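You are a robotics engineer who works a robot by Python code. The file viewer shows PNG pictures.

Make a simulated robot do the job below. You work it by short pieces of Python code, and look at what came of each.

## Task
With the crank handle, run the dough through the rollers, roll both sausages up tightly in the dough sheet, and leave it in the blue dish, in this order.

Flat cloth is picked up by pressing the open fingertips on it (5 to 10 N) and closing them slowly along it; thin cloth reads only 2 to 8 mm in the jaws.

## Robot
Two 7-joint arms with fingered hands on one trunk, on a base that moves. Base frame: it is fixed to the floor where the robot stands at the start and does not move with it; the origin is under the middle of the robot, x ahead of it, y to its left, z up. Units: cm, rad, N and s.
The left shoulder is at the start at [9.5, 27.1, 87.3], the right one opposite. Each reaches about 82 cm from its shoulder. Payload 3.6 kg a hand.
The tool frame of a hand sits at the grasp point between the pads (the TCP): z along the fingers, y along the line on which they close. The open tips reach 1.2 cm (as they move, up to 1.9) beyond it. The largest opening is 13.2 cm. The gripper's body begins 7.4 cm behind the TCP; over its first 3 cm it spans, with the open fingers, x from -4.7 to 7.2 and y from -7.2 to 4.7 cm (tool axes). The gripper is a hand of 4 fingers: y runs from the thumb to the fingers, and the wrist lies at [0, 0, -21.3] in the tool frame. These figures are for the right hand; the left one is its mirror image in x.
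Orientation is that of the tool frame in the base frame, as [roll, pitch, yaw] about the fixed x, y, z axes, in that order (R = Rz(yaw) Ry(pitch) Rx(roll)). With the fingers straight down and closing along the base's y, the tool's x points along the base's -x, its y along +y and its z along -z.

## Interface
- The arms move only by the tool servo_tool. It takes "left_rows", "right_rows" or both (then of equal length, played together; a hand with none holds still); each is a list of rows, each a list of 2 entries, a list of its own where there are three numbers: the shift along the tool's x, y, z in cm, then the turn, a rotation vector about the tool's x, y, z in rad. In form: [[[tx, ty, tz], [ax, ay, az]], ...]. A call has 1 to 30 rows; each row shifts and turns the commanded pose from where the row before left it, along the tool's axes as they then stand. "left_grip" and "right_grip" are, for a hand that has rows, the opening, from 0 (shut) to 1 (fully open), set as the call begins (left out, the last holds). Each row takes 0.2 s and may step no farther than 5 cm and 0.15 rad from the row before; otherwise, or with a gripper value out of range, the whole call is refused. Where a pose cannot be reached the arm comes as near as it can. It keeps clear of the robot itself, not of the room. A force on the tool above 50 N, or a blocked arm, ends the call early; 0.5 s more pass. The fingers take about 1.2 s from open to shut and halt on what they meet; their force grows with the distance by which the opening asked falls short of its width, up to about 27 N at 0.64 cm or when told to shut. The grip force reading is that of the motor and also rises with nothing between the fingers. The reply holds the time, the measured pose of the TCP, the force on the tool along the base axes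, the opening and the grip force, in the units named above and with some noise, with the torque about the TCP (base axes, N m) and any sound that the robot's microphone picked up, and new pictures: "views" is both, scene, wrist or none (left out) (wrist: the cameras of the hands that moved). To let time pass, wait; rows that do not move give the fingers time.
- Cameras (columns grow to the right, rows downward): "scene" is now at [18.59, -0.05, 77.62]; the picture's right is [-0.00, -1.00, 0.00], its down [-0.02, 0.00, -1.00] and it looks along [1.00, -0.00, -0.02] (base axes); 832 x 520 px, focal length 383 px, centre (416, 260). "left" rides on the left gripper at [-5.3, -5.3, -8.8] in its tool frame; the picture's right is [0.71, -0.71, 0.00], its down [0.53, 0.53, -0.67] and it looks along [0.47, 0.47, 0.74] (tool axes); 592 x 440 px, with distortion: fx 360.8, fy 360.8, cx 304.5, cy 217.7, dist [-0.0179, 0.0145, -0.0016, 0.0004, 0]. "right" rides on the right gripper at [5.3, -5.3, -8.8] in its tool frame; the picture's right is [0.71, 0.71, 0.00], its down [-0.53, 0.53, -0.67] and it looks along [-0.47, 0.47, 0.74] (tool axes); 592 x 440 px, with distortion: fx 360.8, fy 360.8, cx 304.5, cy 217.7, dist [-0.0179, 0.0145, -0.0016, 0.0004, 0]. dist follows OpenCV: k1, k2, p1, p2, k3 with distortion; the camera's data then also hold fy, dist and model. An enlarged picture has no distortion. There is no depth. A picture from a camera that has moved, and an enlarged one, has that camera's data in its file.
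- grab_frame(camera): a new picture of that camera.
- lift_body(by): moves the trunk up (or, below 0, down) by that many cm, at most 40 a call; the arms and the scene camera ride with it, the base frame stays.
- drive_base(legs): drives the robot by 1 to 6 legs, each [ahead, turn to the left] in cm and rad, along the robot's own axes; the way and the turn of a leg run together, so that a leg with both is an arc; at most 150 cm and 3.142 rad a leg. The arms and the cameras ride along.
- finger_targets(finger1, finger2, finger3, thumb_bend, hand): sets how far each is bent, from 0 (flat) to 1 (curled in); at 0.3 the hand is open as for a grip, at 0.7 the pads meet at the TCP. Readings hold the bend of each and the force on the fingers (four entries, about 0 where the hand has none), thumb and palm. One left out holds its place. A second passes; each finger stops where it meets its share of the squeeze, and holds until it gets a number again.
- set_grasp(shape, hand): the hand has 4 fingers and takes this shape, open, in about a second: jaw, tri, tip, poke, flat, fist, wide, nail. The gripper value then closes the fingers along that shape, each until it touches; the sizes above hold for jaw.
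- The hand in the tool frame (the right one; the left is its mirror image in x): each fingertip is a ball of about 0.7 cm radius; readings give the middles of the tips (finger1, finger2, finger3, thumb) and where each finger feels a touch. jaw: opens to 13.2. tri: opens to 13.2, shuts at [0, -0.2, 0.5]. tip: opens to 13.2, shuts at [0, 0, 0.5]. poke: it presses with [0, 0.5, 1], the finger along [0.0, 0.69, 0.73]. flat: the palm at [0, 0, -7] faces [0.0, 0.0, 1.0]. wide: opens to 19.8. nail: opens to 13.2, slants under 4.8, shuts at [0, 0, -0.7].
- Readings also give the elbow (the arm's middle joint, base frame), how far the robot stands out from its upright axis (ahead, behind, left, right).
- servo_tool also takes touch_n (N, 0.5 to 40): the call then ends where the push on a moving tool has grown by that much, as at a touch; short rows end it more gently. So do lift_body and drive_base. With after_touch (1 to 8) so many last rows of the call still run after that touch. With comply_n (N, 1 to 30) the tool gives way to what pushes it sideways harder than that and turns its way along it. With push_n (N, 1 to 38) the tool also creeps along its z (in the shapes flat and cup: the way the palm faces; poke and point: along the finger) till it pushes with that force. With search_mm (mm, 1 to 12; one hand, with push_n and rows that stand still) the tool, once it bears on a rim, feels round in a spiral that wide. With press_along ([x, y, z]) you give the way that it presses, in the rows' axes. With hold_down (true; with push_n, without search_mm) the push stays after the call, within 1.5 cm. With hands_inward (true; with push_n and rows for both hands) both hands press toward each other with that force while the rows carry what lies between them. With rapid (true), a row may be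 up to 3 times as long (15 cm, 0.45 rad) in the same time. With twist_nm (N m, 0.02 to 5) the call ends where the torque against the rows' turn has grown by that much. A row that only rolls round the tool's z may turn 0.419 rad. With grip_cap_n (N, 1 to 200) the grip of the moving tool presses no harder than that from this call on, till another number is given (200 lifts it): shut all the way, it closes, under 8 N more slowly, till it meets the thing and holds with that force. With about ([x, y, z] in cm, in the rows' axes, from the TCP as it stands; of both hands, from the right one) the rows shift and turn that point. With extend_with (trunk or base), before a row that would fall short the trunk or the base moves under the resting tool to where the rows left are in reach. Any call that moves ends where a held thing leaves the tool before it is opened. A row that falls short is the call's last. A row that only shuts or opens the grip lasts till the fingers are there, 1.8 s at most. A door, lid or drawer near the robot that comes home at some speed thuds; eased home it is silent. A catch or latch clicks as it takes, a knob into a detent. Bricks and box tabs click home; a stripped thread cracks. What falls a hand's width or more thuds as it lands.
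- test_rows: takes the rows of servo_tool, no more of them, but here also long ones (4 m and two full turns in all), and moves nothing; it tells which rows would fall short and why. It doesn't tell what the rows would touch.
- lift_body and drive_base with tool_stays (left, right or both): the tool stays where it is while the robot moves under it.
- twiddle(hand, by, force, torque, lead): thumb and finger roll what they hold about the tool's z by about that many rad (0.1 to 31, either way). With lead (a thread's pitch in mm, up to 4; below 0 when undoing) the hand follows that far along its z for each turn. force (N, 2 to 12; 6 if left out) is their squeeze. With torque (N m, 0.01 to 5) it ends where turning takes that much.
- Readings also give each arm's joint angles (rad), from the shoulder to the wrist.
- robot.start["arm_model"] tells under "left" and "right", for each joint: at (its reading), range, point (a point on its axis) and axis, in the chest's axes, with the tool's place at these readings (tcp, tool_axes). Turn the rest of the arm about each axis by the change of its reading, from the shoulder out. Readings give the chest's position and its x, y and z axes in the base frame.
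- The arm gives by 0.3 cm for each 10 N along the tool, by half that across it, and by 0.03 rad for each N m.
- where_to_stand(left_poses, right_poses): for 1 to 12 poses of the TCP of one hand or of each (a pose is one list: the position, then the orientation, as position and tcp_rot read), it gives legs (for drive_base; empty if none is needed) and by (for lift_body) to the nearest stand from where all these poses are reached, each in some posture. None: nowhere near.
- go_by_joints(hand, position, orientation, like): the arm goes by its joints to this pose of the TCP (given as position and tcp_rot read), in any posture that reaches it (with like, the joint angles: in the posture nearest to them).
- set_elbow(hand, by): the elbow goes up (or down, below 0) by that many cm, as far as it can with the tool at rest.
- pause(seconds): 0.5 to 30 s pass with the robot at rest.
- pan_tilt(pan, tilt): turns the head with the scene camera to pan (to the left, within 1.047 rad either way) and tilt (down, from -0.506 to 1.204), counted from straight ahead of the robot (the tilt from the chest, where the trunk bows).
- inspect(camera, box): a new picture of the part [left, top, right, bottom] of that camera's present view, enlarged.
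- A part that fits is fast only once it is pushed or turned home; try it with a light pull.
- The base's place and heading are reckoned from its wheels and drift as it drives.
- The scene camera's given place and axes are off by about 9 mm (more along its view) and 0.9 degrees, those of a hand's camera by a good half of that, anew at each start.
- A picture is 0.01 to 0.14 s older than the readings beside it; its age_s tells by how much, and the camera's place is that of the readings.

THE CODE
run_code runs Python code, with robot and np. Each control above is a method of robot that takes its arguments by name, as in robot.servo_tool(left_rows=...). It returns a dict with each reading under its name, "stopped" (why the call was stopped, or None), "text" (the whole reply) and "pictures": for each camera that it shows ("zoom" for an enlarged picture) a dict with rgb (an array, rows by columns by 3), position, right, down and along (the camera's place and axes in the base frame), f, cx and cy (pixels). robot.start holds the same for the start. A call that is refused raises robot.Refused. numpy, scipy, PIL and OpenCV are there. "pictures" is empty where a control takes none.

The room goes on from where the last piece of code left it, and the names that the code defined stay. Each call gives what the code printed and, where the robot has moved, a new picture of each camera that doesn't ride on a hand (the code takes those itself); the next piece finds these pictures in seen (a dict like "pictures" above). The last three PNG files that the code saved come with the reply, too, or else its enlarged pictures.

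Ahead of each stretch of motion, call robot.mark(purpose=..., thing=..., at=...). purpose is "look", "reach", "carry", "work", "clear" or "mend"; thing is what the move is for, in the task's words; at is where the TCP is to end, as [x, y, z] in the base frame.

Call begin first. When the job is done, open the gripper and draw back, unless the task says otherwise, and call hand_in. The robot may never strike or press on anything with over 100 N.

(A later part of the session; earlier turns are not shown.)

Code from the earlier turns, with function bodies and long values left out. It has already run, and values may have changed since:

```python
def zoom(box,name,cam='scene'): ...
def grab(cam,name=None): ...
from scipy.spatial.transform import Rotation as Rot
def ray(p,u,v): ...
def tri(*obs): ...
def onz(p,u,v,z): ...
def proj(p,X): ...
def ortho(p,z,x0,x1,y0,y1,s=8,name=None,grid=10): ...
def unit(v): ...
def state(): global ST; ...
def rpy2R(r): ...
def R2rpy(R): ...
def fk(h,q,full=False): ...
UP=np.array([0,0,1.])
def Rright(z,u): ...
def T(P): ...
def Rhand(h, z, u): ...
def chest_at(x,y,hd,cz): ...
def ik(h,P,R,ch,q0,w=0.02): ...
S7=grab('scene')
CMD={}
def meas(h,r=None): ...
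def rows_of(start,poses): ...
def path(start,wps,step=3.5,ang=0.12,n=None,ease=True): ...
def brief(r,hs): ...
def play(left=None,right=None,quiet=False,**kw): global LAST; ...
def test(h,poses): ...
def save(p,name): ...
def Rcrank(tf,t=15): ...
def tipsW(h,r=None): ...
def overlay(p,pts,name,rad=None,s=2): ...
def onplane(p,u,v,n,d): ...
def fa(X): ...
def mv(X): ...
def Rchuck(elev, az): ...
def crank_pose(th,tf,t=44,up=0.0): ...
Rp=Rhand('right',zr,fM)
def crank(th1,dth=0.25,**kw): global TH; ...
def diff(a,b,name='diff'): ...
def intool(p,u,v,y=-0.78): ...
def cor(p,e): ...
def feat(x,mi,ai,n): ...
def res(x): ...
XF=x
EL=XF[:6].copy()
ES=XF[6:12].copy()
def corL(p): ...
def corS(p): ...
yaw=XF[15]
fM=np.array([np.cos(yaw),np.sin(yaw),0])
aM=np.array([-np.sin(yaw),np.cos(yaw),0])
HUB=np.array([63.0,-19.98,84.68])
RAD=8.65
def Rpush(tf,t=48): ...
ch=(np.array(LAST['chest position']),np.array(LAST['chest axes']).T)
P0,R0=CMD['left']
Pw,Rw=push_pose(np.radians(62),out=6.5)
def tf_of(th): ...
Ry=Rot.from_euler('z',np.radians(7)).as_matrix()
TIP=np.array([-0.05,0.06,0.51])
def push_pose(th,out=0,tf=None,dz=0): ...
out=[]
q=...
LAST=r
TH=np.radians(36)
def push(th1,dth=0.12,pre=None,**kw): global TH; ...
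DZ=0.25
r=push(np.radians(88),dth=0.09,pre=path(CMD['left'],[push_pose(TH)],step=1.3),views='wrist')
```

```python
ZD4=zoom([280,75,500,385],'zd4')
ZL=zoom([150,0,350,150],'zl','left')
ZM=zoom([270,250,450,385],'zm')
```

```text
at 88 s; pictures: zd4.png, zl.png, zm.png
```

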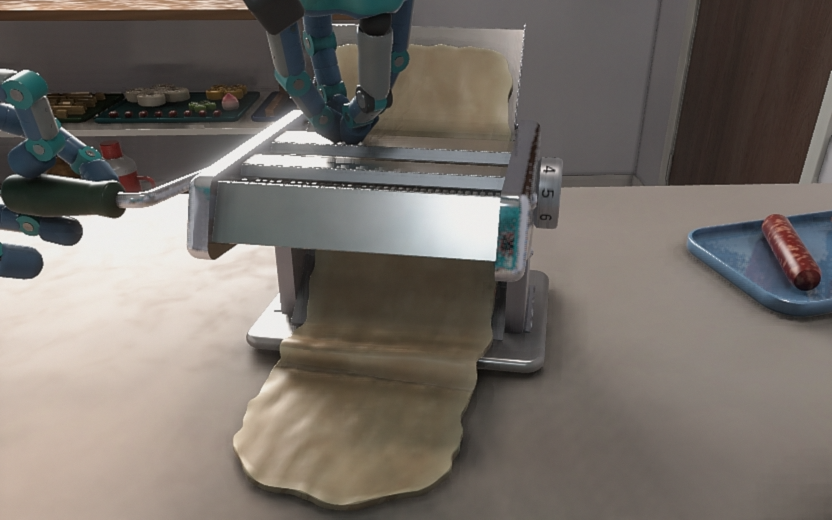

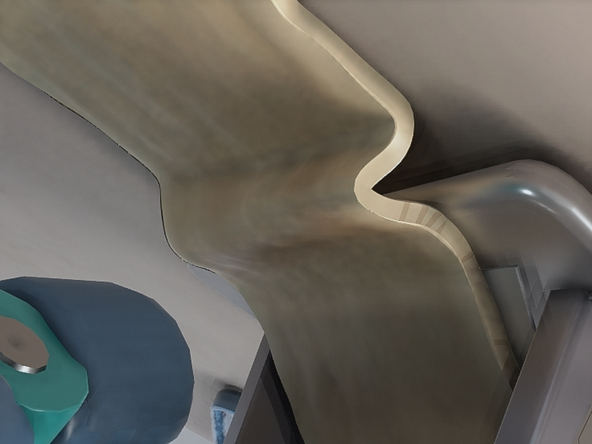

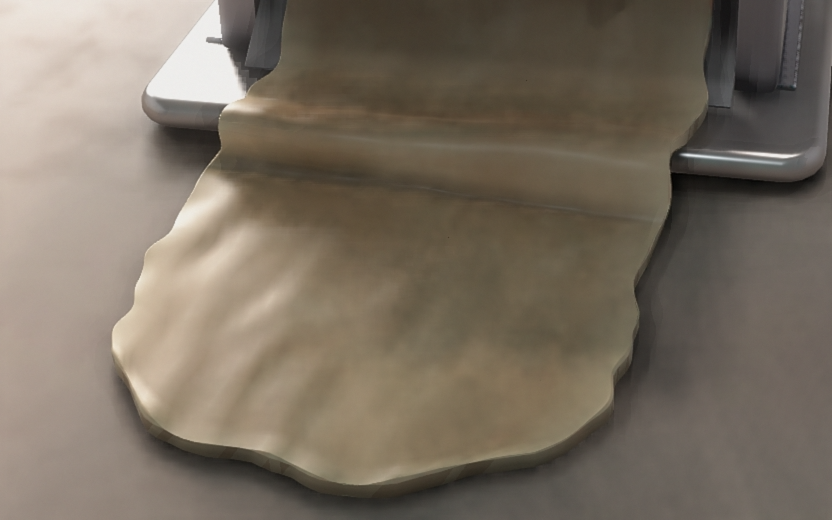

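```python
DZ=0.5
r=push(np.radians(200),dth=0.11,views='wrist')
save(r['pictures']['left'],'lg1');ZM2=zoom([270,250,450,385],'zm')
```

```text
left P [58.69, -27.88, 92.93] F [11.2, -1.2, -7.1] Tq [-0.07, -0.16, -0.08] w 2.81 gf 6.8 ff [0.1, 0.0, 0.0, 0.0, 12.6, 0.0] q [1.663, 1.007, -1.967, 1.23, -0.035, 0.747, 1.042] err [ 0.49 -0.16  0.  ] 0.015
thumb theta 199.2 r 8.01 F tan,rad,ax [ -8.21 -10.38   1.48] tips [[-4.28, -0.04, 0.49], [-0.04, 1.9, -2.71], [4.27, 0.04, 0.48], [-0.02, -0.34, 0.73]] right [65.96, -14.32, 88.89] [1.9, 0.2, 24.5] 26 []
at 92 s; pictures: scene, lg1.png, zm.png
```

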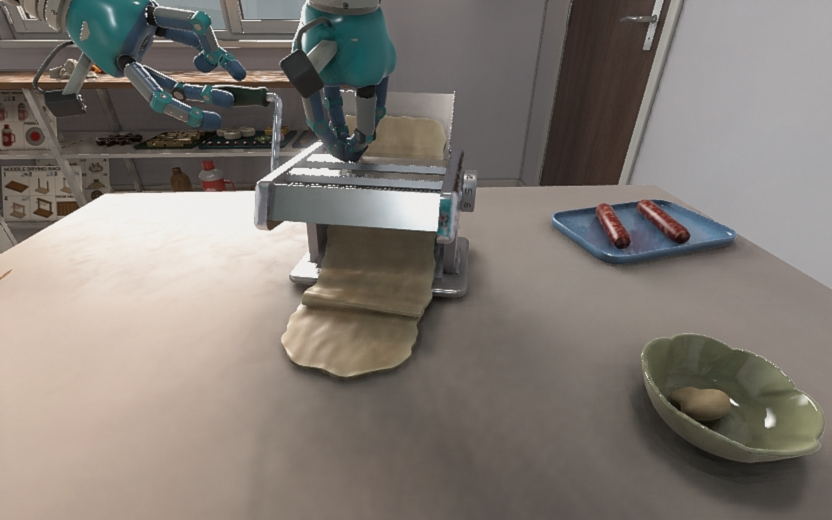

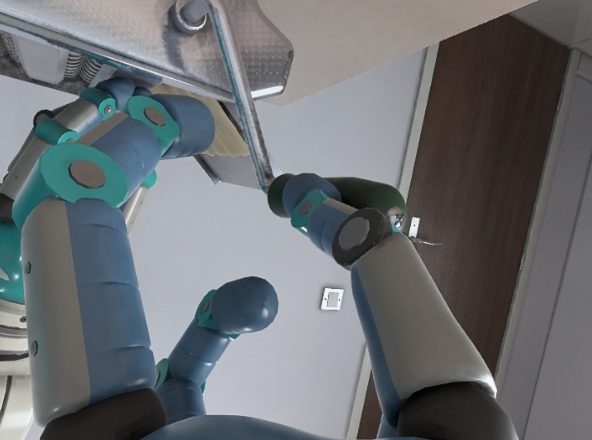

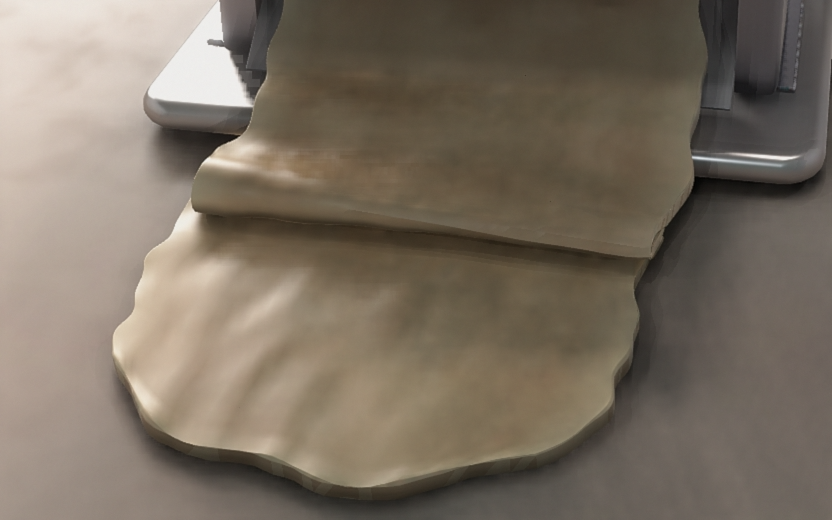

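```python
Sx=corS(seen['scene']);ZT=74.15
for n,u,v in(('tip',340,377),('left',282,340),('right',416,345),('nose l',302,303),('nose r',421,318)):
    X=onz(Sx,u,v,ZT+0.3);print(n,X,fa(X))
print('housing front',fa(onz(Sx,275,185,87.6)),fa(onz(Sx,440,193,87.6)),'hub',fa(HUB))
print('edge',onz(corS(S7),416,352,ZT),onz(corS(S7),0,368,ZT))
ortho(Sx,ZT+0.3,55,95,-35,5,16,'o1',grid=5)
zoom([320,80,480,180],'zn');
```

```text
tip [ 82.46 -15.26  74.45] [83.73  4.67 74.45]
left [ 77.58 -20.85  74.45] [80.31 -1.91 74.45]
right [79.39 -8.74 74.45] [79.2  10.29 74.45]
nose l [ 72.17 -19.89  74.45] [74.83 -2.26 74.45]
nose r [75.72 -7.89 74.45] [75.44 10.24 74.45]
housing front [75.82 -2.07 87.6 ] [75.64 11.7  87.6 ] hub [65.94 -4.51 84.68]
edge [ 98.38 -10.58  74.15] [ 97.03 -35.92  74.15]
at 92 s; pictures: o1.png, zn.png
```

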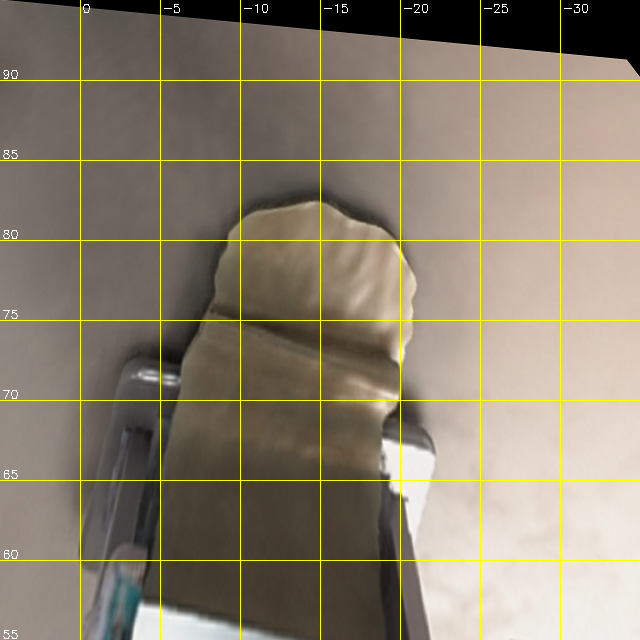

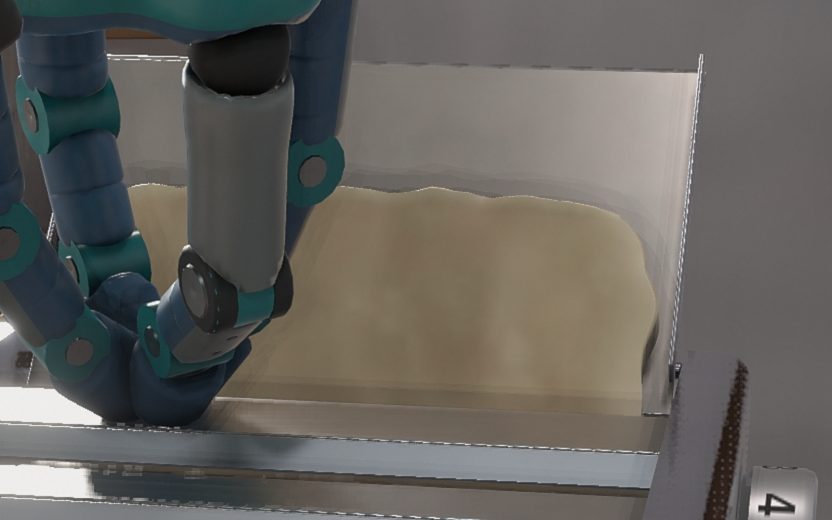

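```python
def push_pose(th,out=0,tf=None,dz=0):
    R=Ry@Rpush(tf_of(th) if tf is None else tf)
    rr=RAD+0.27-0.15*np.cos(th)
    X=HUB-(4.35+3.9+out)*aM+rr*(np.sin(th)*fM-np.cos(th)*UP)+dz*UP
    return X-R@TIP,R
DZ=0.4
r=push(np.radians(365),dth=0.11,views='wrist')
save(r['pictures']['left'],'lg1');ZM2=zoom([270,250,450,385],'zm')
```

```text
left P [60.93, -28.57, 77.24] F [-9.4, 0.0, 5.7] Tq [-0.1, 0.03, -0.12] w 2.81 gf 5.2 ff [0.0, 0.0, 0.0, 0.1, 10.2, 0.0] q [1.347, 0.768, -1.918, 0.871, -0.047, 0.93, 1.072] err [-0.8   0.02  0.96] 0.022
thumb theta 359.7 r 7.51 F tan,rad,ax [-9.17 -5.64 -2.22] tips [[-4.28, -0.04, 0.49], [-0.04, 1.9, -2.71], [4.27, 0.04, 0.48], [0.0, 0.23, 0.37]] right [65.85, -14.16, 88.89] [3.5, 2.2, 26.9] 26 []
at 98 s; pictures: scene, lg1.png, zm.png
```

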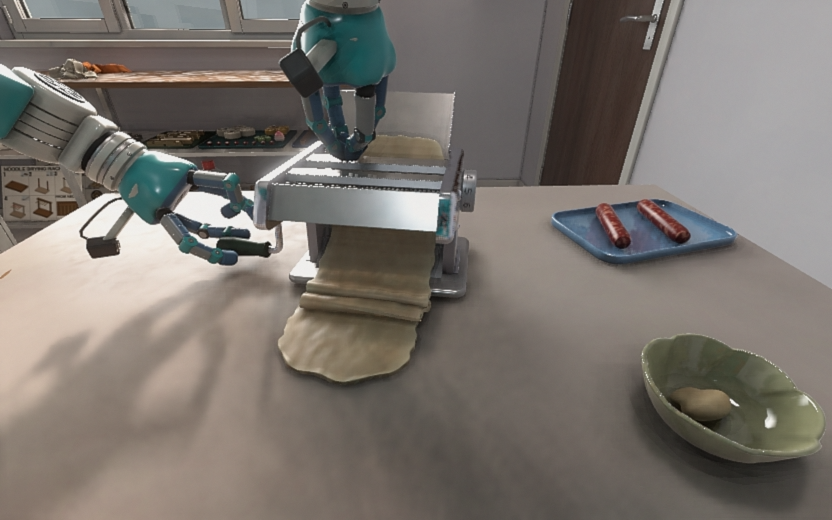

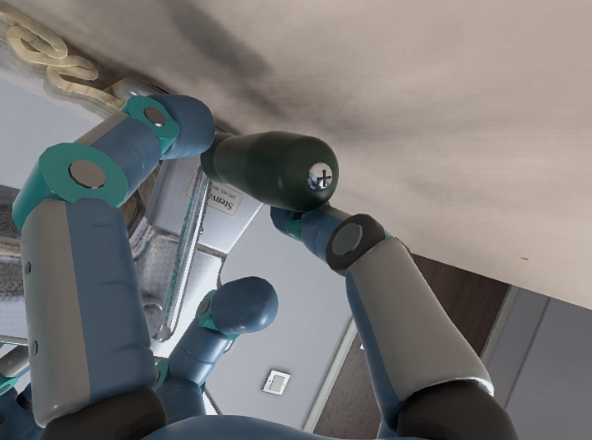

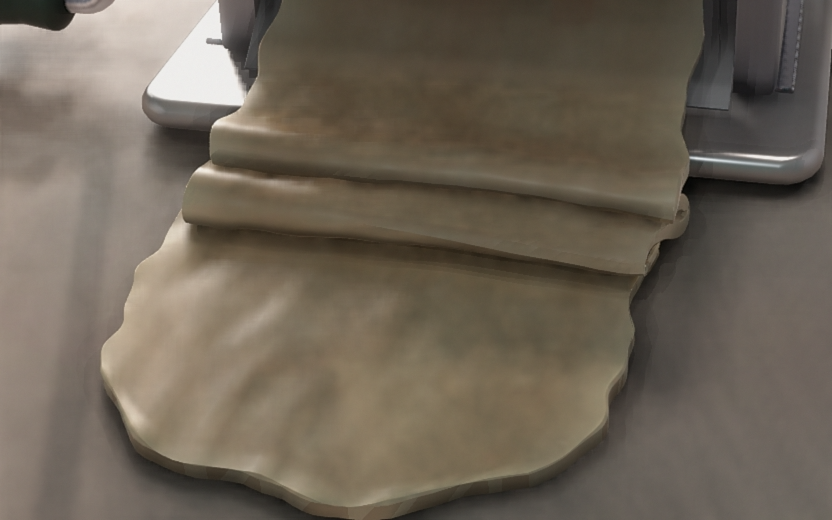

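```python
def FA(f,a,z): return f*fM+a*aM+z*UP
robot.mark(purpose='reach',thing='dough sheet (its leading end)',at=[float(v) for v in FA(81.4,4.3,75.7)])
r=play(left=path(CMD['left'],[push_pose(TH-0.19)],n=3))
CMD['left']=meas('left');CMD['right']=meas('right')
Rv=Rhand('right',-UP-0.03*fM,fM)
P,R=CMD['right']
pr=path(CMD['right'],[(P+2.5*UP+0.5*fM,R),(FA(78,4,93),R),(FA(83.5,4.3,88),Rv),(FA(81.7,4.3,78),Rv)],step=2.6)
print(test('right',pr))
r=play(right=pr,right_grip=0.3,views='wrist')
print([fa(t) for t in tipsW('right')])
save(r['pictures']['right'],'rf')
```

```text
left P [59.94, -28.3, 76.54] F [0.2, -0.4, -0.3] Tq [-0.02, 0.02, 0.0] w 2.84 gf 0.1 ff [0.2, 0.0, 0.0, 0.1, 0.1, 0.0] q [1.325, 0.71, -1.906, 0.764, -0.049, 0.969, 1.056] err [-0.18 -0.1   0.28] 0.005
every row is in reach
right fingertips at the last pose, as now bent (base frame): [[80.8, -15.3, 76.1], [80.1, -15.3, 76.0], [80.4, -14.5, 76.0], [81.1, -14.7, 76.2]]
right P [80.62, -14.93, 76.58] F [0.4, 0.1, -0.1] Tq [-0.01, 0.01, -0.03] w 3.97 gf 0.1 ff [0.0, 0.0, 0.0, 0.0, 0.0, 0.1] q [1.857, 0.073, -1.986, 1.326, 1.96, -0.901, 0.785] err [ 0.22  0.22 -1.42] 0.017
[array([83.78,  2.72, 76.01]), array([80.  ,  2.75, 76.05]), array([80.02,  6.35, 76.1 ]), array([83.63,  6.47, 76.05])]
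at 102 s; pictures: scene, rf.png
```

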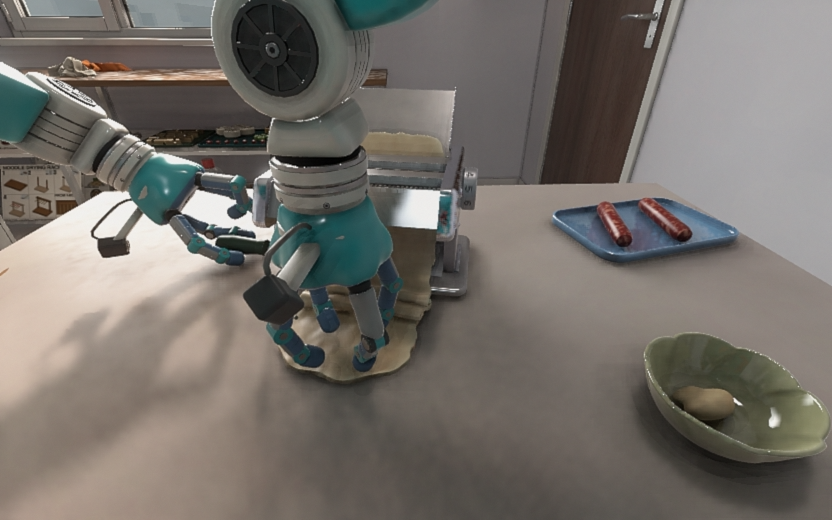

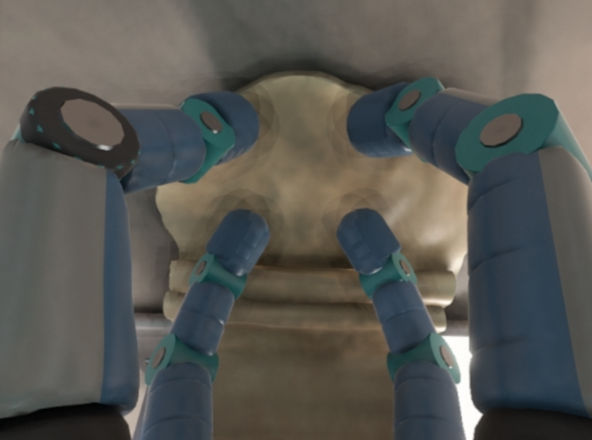

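```python
CMD['right']=meas('right');P,R=CMD['right']
r=play(right=path(CMD['right'],[(P-0.7*fM-0.5*UP,Rv),(P-0.7*fM-1.6*UP,Rv)],n=5),touch_n=2.5)
print([fa(t) for t in tipsW('right')])
robot.mark(purpose='work',thing='dough sheet (draw it out of the outlet)',at=[float(v) for v in FA(87,4.4,75.6)])
P,R=CMD['right']
r=play(right=path(CMD['right'],[(P+3*fM,R)],n=6),push_n=3,views='wrist')
print([fa(t) for t in tipsW('right')],r.get('right_mean force'))
save(r['pictures']['right'],'rf');grab('left','lg1');
```

```text
right P [79.89, -14.77, 75.55] F [0.0, -0.2, 1.7] Tq [-0.01, -0.02, 0.01] w 4.03 gf 0.1 ff [0.1, 0.0, 0.0, 0.1, 0.0, 0.0] q [1.827, 0.065, -1.995, 1.293, 1.941, -0.89, 0.78] err [0. 0. 0.] 0.0
STOPPED stopped in row 5 (right hand): the force on the tool changed by as much as was asked; the commanded pose now lies on the row's line, as far along as the tool got
[array([83.01,  2.67, 74.99]), array([79.3 ,  2.67, 75.13]), array([79.28,  6.34, 75.06]), array([82.9 ,  6.43, 75.  ])]
right P [82.91, -15.43, 75.58] F [-2.7, 1.2, 4.2] Tq [0.02, -0.01, -0.02] w 3.87 gf 0.0 ff [0.0, 0.0, 0.0, 0.1, 0.0, 0.0] q [1.869, 0.052, -2.004, 1.403, 1.895, -0.845, 0.913] err [0. 0. 0.] 0.0
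[array([86.1 ,  2.75, 75.  ]), array([82.27,  2.8 , 75.16]), array([82.37,  6.42, 75.11]), array([85.98,  6.5 , 75.01])] None
at 105 s; pictures: scene, rf.png, lg1.png
```

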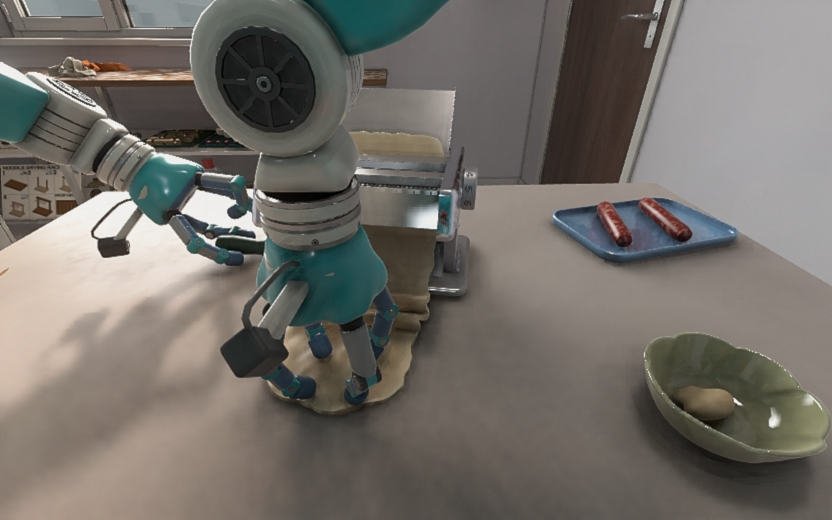

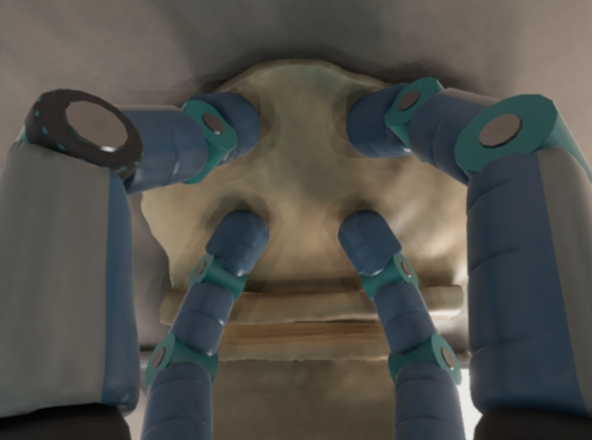

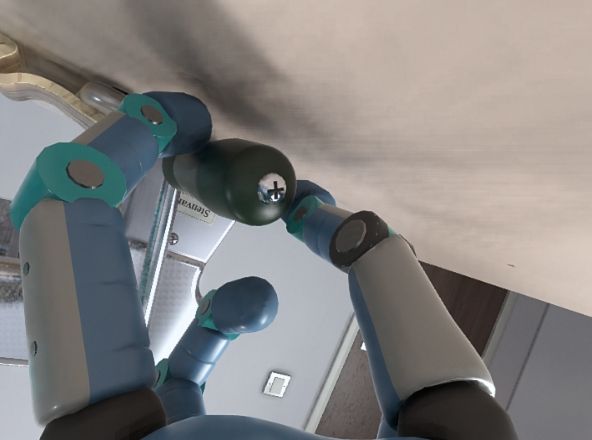

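```python
P,R=CMD['right']
r=play(right=path(CMD['right'],[(P+3.5*fM,R)],n=6),push_n=3,views='wrist')
print([fa(t) for t in tipsW('right')])
save(r['pictures']['right'],'rf');zoom([330,230,490,430],'zm');
```

```text
right P [86.26, -16.31, 75.53] F [-2.3, -0.3, 4.5] Tq [-0.01, -0.05, -0.01] w 3.86 gf 0.1 ff [0.0, 0.0, 0.1, 0.1, 0.1, 0.1] q [1.88, 0.045, -1.967, 1.508, 1.805, -0.85, 1.063] err [0. 0. 0.] 0.0
[array([89.56,  2.68, 74.95]), array([85.74,  2.74, 75.11]), array([85.83,  6.35, 75.06]), array([89.44,  6.44, 74.96])]
at 107 s; pictures: scene, rf.png, zm.png
```

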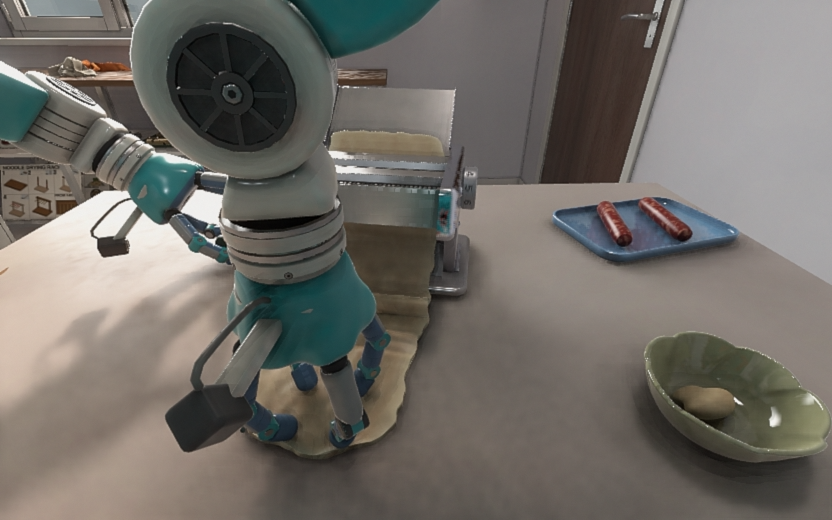

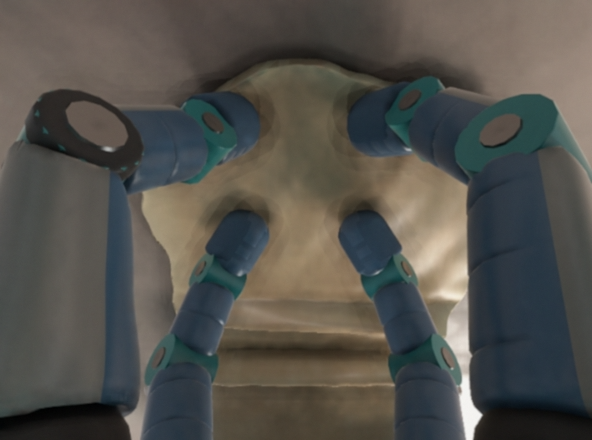

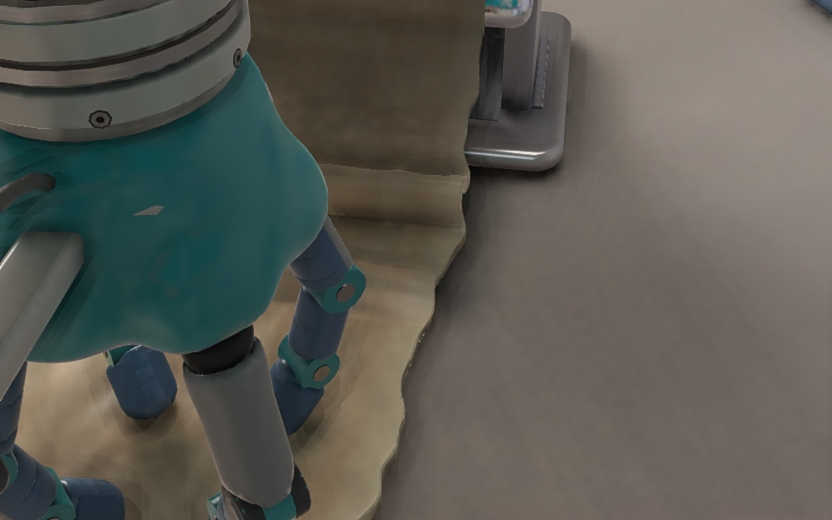

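```python
P,R=CMD['right']
r=play(right=path(CMD['right'],[(P+0.9*fM,R)],n=3),push_n=3)
robot.mark(purpose='reach',thing='rollers (hold the machine down)',at=[66.0,-14.3,88.9])
P,R=CMD['right'];PH=np.array([66.1,-14.2,89.0])
pr=path(CMD['right'],[(P+4*UP,R),(FA(82,4,91),R),(PH+3*fM+5*UP,Rp),(PH+2.2*UP,Rp)],step=3.0)
r=play(right=pr,right_grip=0.0,views='wrist')
RG=save(r['pictures']['right'],'rf');zoom([250,200,490,480],'zm');zoom([400,80,480,180],'zn');
```

```text
right P [87.13, -16.65, 75.63] F [-1.4, 0.6, 3.2] Tq [-0.07, -0.03, 0.01] w 4.0 gf 0.1 ff [0.1, 0.1, 0.1, 0.0, 0.1, 0.1] q [1.878, 0.047, -1.948, 1.536, 1.773, -0.86, 1.107] err [0. 0. 0.] 0.0
right P [66.27, -14.14, 91.02] F [0.2, -0.1, 0.1] Tq [-0.01, 0.01, 0.01] w 0.03 gf 26.5 ff [0.0, 0.0, 0.0, 0.0, 0.0, 0.0] q [1.944, 0.208, -1.784, 1.077, 1.843, -1.052, 0.623] err [ 0.17  0.06 -0.18] 0.007
at 111 s; pictures: scene, rf.png, zm.png, zn.png
```

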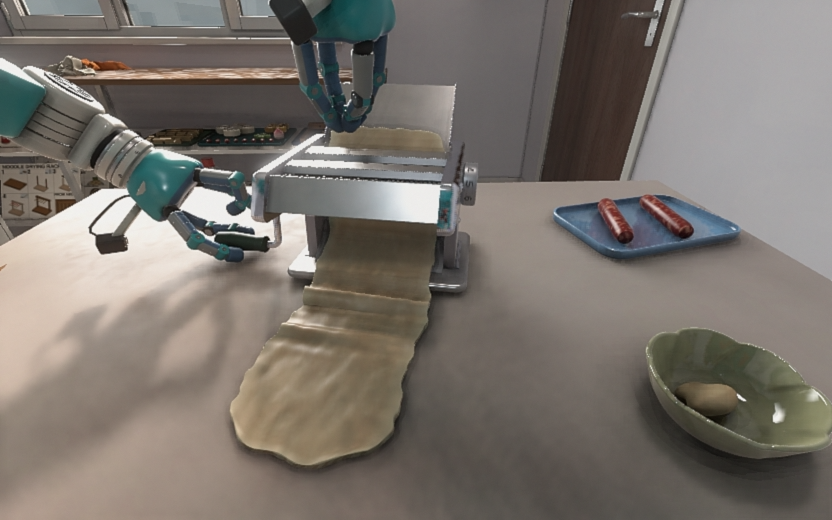

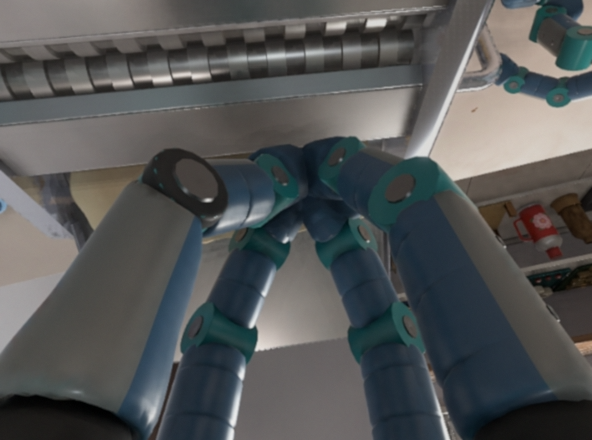

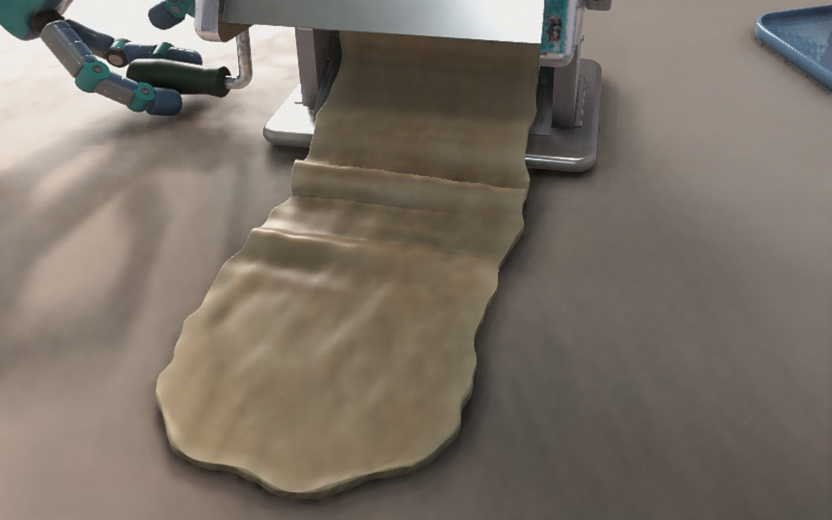

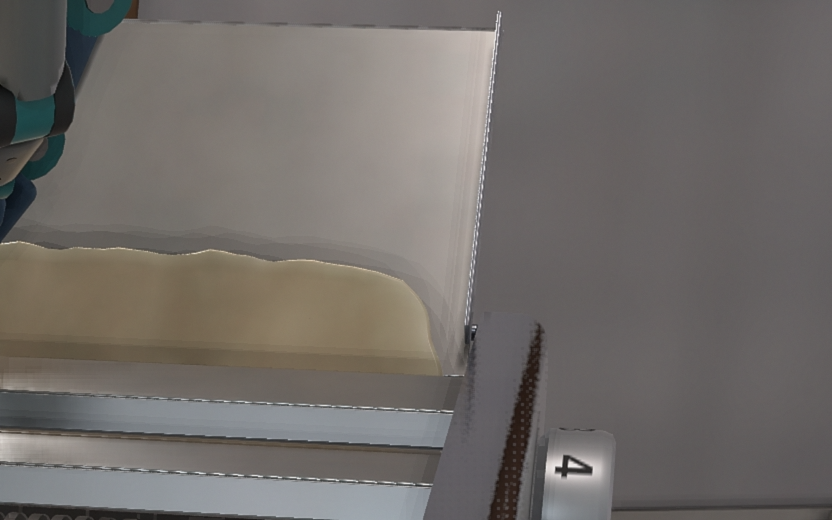

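```python
def hold():
    robot.mark(purpose='work',thing='rollers (hold the machine down)',at=[66.0,-14.3,88.9])
    CMD['right']=meas('right')
    r=play(right=path(CMD['right'],[(PH-0.6*UP-0.1*fM,Rp)],step=0.9),touch_n=4)
    r=play(right=[CMD['right']]*5,push_n=26,hold_down=True,press_along=[float(x) for x in CMD['right'][1].T@(-UP)])
    return r
hold()
CMD['left']=meas('left');TH=np.radians(365)-0.19
robot.mark(purpose='work',thing='crank handle',at=[float(v) for v in push_pose(np.radians(540))[0]])
DZ=0.5
r=push(np.radians(545),dth=0.115,views='wrist')
save(r['pictures']['left'],'lg1');grab('right','rf');zoom([400,100,480,180],'zn');
```

```text
right P [65.81, -14.22, 88.99] F [-0.9, 1.0, 2.7] Tq [0.03, -0.01, -0.02] w 0.03 gf 27.1 ff [0.0, 0.0, 0.0, 0.0, 0.0, 0.0] q [1.902, 0.187, -1.81, 1.065, 1.812, -1.002, 0.637] err [0. 0. 0.] 0.0
STOPPED stopped in row 4 (right hand): the force on the tool changed by as much as was asked; the commanded pose now lies on the row's line, as far along as the tool got
right P [65.77, -14.17, 88.85] F [2.2, 0.7, 26.5] Tq [0.0, -0.05, 0.01] w 0.03 gf 27.1 ff [0.0, 0.1, 0.0, 0.1, 0.0, 0.1] q [1.897, 0.188, -1.808, 1.07, 1.794, -0.99, 0.648] err [0. 0. 0.] 0.0
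left P [60.61, -28.13, 94.03] F [7.9, -0.3, -4.3] Tq [-0.07, -0.1, -0.03] w 2.86 gf 4.4 ff [0.0, 0.0, 0.0, 0.0, 8.2, 0.0] q [1.679, 1.084, -1.922, 1.347, -0.14, 0.726, 1.155] err [0.31 0.1  0.07] 0.008
thumb theta 544.1 r 8.77 F tan,rad,ax [-7.42 -4.84  1.58] tips [[-4.28, 0.05, 0.72], [-0.04, 1.9, -2.71], [4.27, 0.04, 0.48], [-0.05, -0.23, 0.69]] right [65.77, -14.17, 88.85] [0.5, 0.9, 25.3] 26 []
at 120 s; pictures: scene, lg1.png, rf.png, zn.png
```

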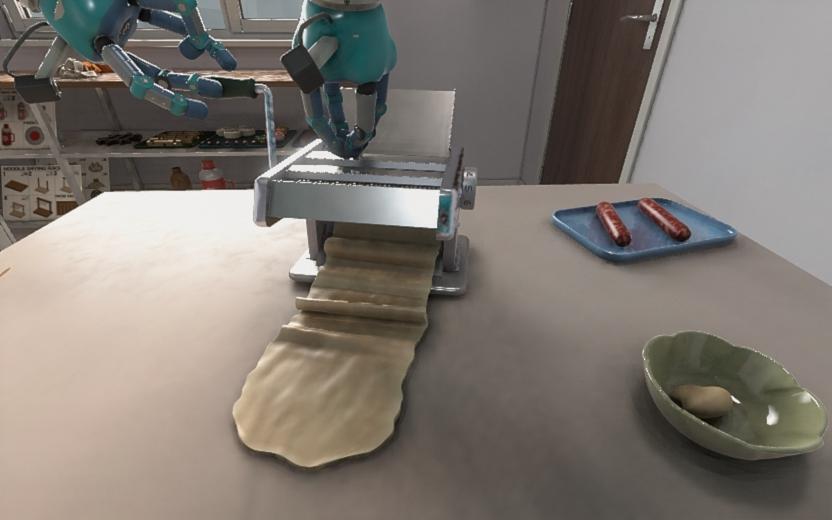

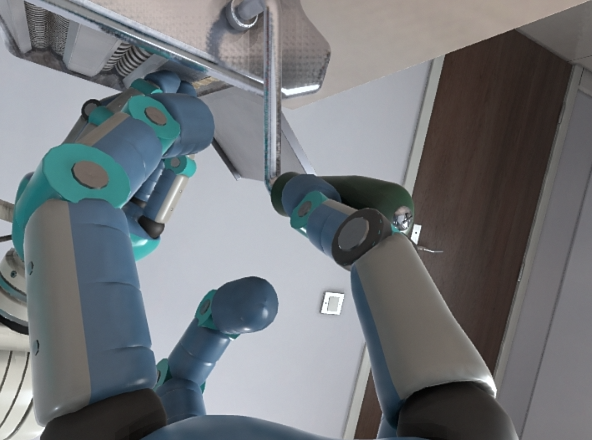

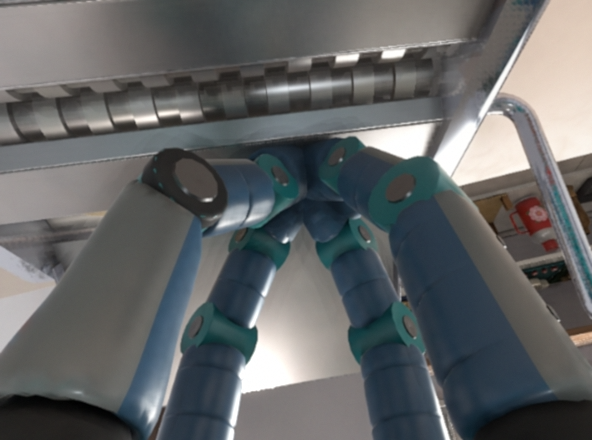

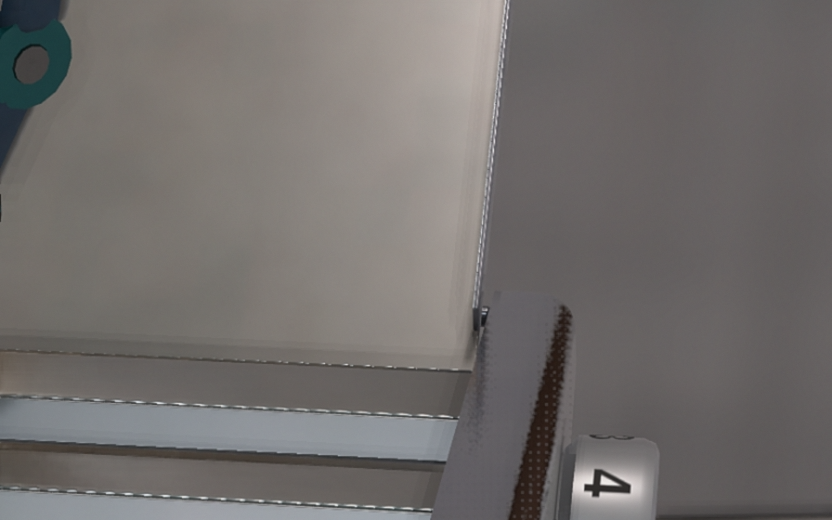

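```python
r=push(np.radians(710),dth=0.115,views='wrist')
save(r['pictures']['left'],'lg1');grab('right','rf');zoom([270,200,470,370],'zm');
```

```text
left P [59.6, -27.95, 76.27] F [-1.0, 0.9, 0.7] Tq [-0.01, -0.02, -0.04] w 2.82 gf 0.4 ff [0.0, 0.0, 0.1, 0.0, 1.2, 0.0] q [1.302, 0.712, -1.831, 0.759, -0.126, 0.958, 1.077] err [0.08 0.1  0.01] 0.004
thumb theta 709.7 r 8.95 F tan,rad,ax [-1.29 -0.48  0.64] tips [[-4.28, 0.05, 0.72], [-0.04, 1.9, -2.71], [4.27, 0.04, 0.48], [0.05, -0.02, 0.59]] right [65.76, -14.17, 88.84] [2.5, 1.1, 26.7] 26 []
at 126 s; pictures: scene, lg1.png, rf.png, zm.png
```

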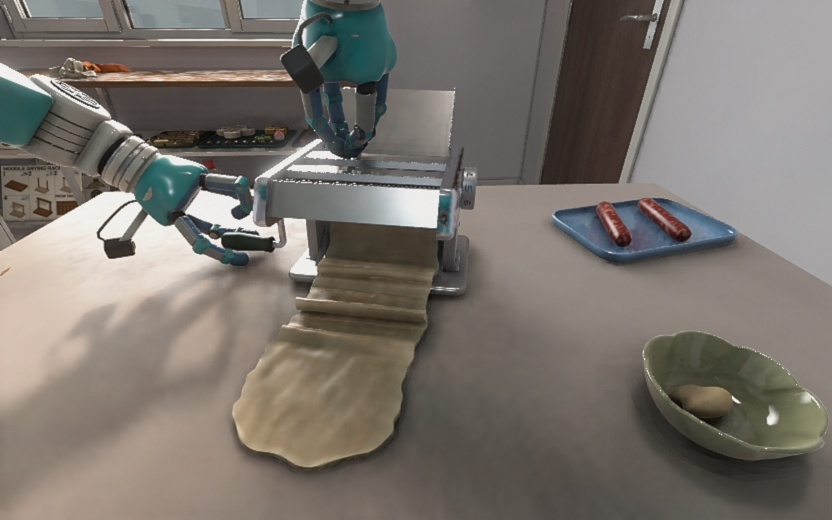

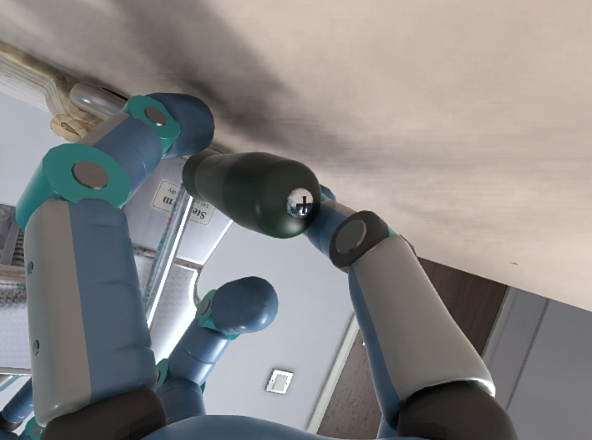

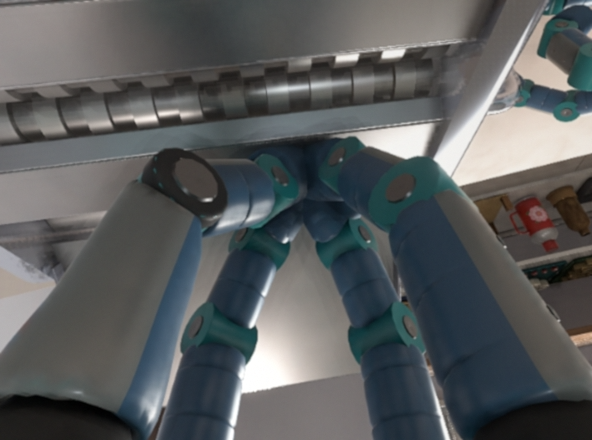

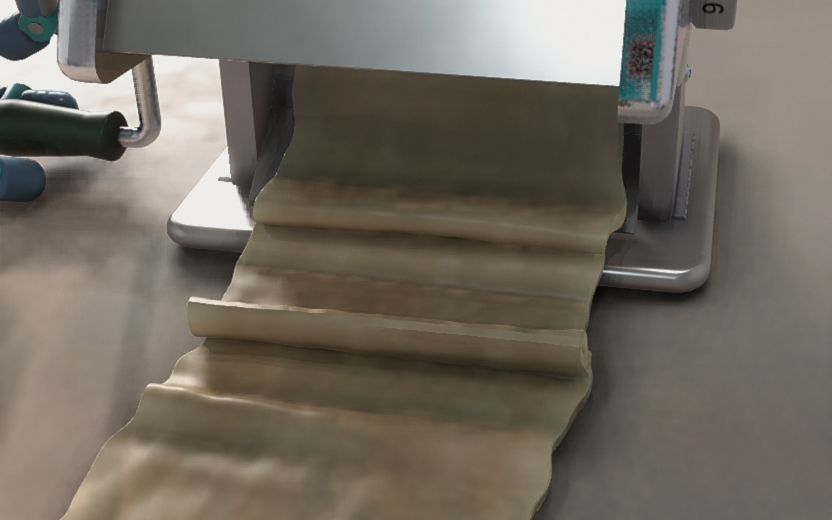

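```python
DZ=0.1;RAD=8.5
r=push(np.radians(1068),dth=0.21,views='wrist')
save(r['pictures']['left'],'lg1');zoom([270,200,470,370],'zm');
```

```text
left P [59.19, -27.97, 76.64] F [-1.6, -0.4, 0.3] Tq [-0.02, 0.01, -0.05] w 2.82 gf 0.6 ff [0.0, 0.0, 0.1, 0.0, 1.1, 0.0] q [1.321, 0.709, -1.857, 0.754, -0.098, 0.96, 1.065] err [-0.07  0.02  0.11] 0.005
thumb theta 1066.7 r 8.67 F tan,rad,ax [-1.49  0.04 -0.77] tips [[-4.28, 0.05, 0.72], [-0.02, 2.05, -2.68], [4.27, 0.04, 0.48], [0.05, -0.02, 0.59]] right [65.76, -14.18, 88.84] [1.6, 0.8, 26.5] 26 []
at 132 s; pictures: scene, lg1.png, zm.png
```

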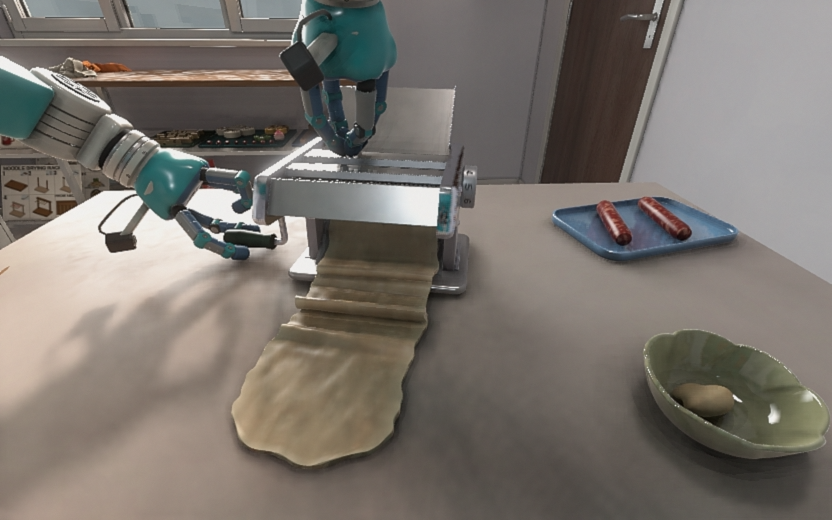

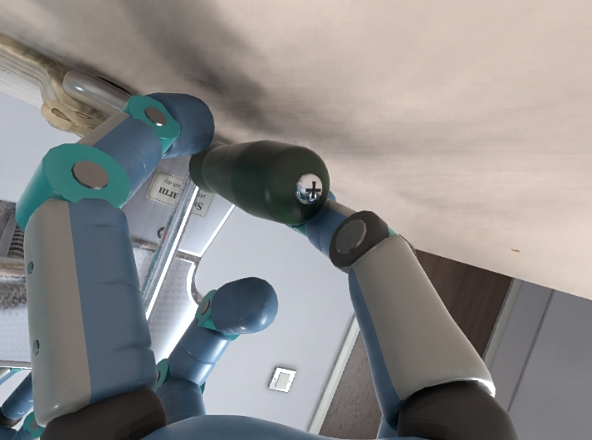

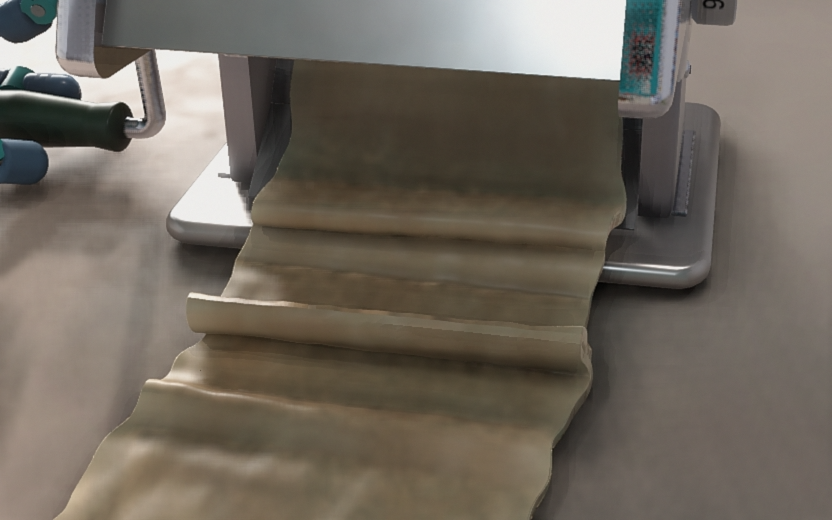

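```python
Sx=corS(seen['scene']);ZT=74.0
ZS=zoom([545,180,745,280],'zs')
def Rrail(h,t=48,d=None):
    d=-fM if d is None else d
    t=np.radians(t);z=-UP*np.cos(t)+d*np.sin(t);y=unit(d-z*(z@d));return np.stack([np.cross(y,z),y,z],1)
ch=(np.array(LAST['chest position']),np.array(LAST['chest axes']).T)
for back in(8,14,20):
  c2=(ch[0]-back*unit([ch[1][0,0],ch[1][1,0],0]),ch[1])
  for h in('left','right'):
    q=np.array(LAST[h+'_joint angles']);out=[]
    for f in(78,85,92,98):
        q,e,m=ik(h,FA(f,4.3,78.3),Rrail(h),c2,q);out.append((round(float(e),1),round(float(m.min()),2),int(m.argmin())))
    print(back,h,out,q)
for n,u,v in(('tip',305,467),('left',232,410),('right',400,420),('ridge l',297,301),('ridge r',426,312)):
    X=onz(Sx,u,v,ZT+0.3);print(n,X,fa(X))
```

```text
8 left [(0.0, 0.72, 3), (0.0, 0.48, 3), (0.0, 0.28, 3), (0.0, 0.14, 3)] [ 1.35  0.43 -1.94  2.37  0.23 -1.81  2.24]
8 right [(0.0, 0.44, 1), (0.0, 0.4, 1), (0.0, 0.3, 1), (0.0, 0.19, 1)] [ 1.66 -0.21 -1.81  1.66  0.86 -1.72  2.5 ]
14 left [(0.0, 0.91, 1), (0.0, 0.67, 3), (0.0, 0.43, 3), (0.0, 0.26, 3)] [ 1.15  0.59 -1.67  2.25  0.15 -1.65  1.88]
14 right [(0.0, 0.39, 1), (0.0, 0.42, 1), (0.0, 0.37, 1), (0.0, 0.28, 1)] [ 1.6  -0.12 -1.79  1.56  0.77 -1.64  2.33]
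20 left [(0.0, 0.83, 1), (0.0, 0.87, 5), (0.0, 0.62, 3), (0.0, 0.41, 3)] [ 1.09  0.63 -1.52  2.1   0.19 -1.48  1.7 ]
20 right [(0.0, 0.2, 1), (0.0, 0.37, 1), (0.0, 0.39, 1), (0.0, 0.34, 1)] [ 1.52 -0.06 -1.72  1.42  0.67 -1.56  2.13]
tip [ 89.96 -16.89  74.3 ] [91.4   4.87 74.3 ]
left [ 85.09 -22.88  74.3 ] [88.09 -2.1  74.3 ]
right [ 87.11 -10.62  74.3 ] [87.15 10.29 74.3 ]
ridge l [ 72.18 -20.32  74.3 ] [74.94 -2.67 74.3 ]
ridge r [75.21 -7.33 74.3 ] [74.81 10.67 74.3 ]
at 132 s; pictures: zs.png
```

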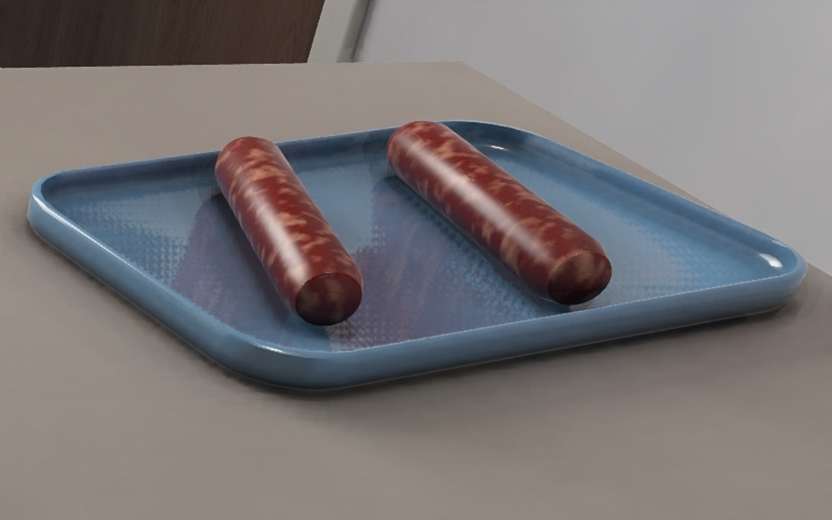

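```python
robot.mark(purpose='reach',thing='dough sheet (its leading end)',at=[float(v) for v in FA(86,4.3,75.6)])
CMD['left']=meas('left');P,R=CMD['left']
RvL=Rrail('left',0.001)
pl=path(CMD['left'],[(P-4.5*aM-0.3*fM+0.3*UP,R),(P-7*aM+2*fM+6*UP,R),(FA(86,-19,88),RvL)],step=2.6,ang=0.13)
P,R=meas('right');CMD['right']=(P-1.4*UP,R)
pr=path(CMD['right'],[(P+2.5*UP+0.5*fM,R),(FA(79,4,93),R),(FA(86,4.3,87),Rv),(FA(86,4.3,77.2),Rv)],step=2.6)
print(len(pl),len(pr),test('left',pl))
r=play(left=pl,right=pr,right_grip=0.42,views='wrist')
print([fa(t) for t in tipsW('right')],r['left_fingertips'])
save(r['pictures']['right'],'rf');
```

```text
21 16 left hand would fall short: row 16, 17, 18, 19, 20, 21 (row 16: joint 3, 7 at its end (1 is at the shoulder); short by 0.5 cm and 0.035 rad; another posture of the arm reaches the last pose; with extend_with the robot looks for a place from which the rows are in reach)
left fingertips at the last pose, as now bent (base frame): [[80.2, -34.6, 87.4], [77.2, -38.3, 90.7], [78.1, -43.0, 87.4], [79.1, -38.8, 87.5]]
left P [71.22, -38.56, 87.47] F [0.7, 0.1, 0.4] Tq [0.01, -0.01, -0.03] w 2.82 gf 0.0 ff [0.1, 0.1, 0.0, 0.0, 0.1, 0.1] q [2.171, 1.098, -2.578, 1.869, -0.815, 0.473, 2.991] err [-7.85  0.24 -0.53] 0.516
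right P [84.97, -16.04, 77.15] F [0.0, 0.8, -0.3] Tq [-0.01, -0.02, 0.05] w 5.61 gf 0.0 ff [0.0, 0.0, 0.0, 0.1, 0.1, 0.0] q [1.84, 0.094, -1.883, 1.475, 1.799, -0.962, 0.99] err [ 0.39  0.12 -0.05] 0.017
[array([88.72,  2.1 , 76.51]), array([83.82,  2.03, 76.67]), array([83.92,  6.95, 76.61]), array([88.82,  7.09, 76.67])] [[-4.28, 0.05, 0.72], [-0.02, 2.05, -2.68], [4.27, 0.04, 0.48], [0.05, -0.02, 0.59]]
at 137 s; pictures: scene, rf.png
```

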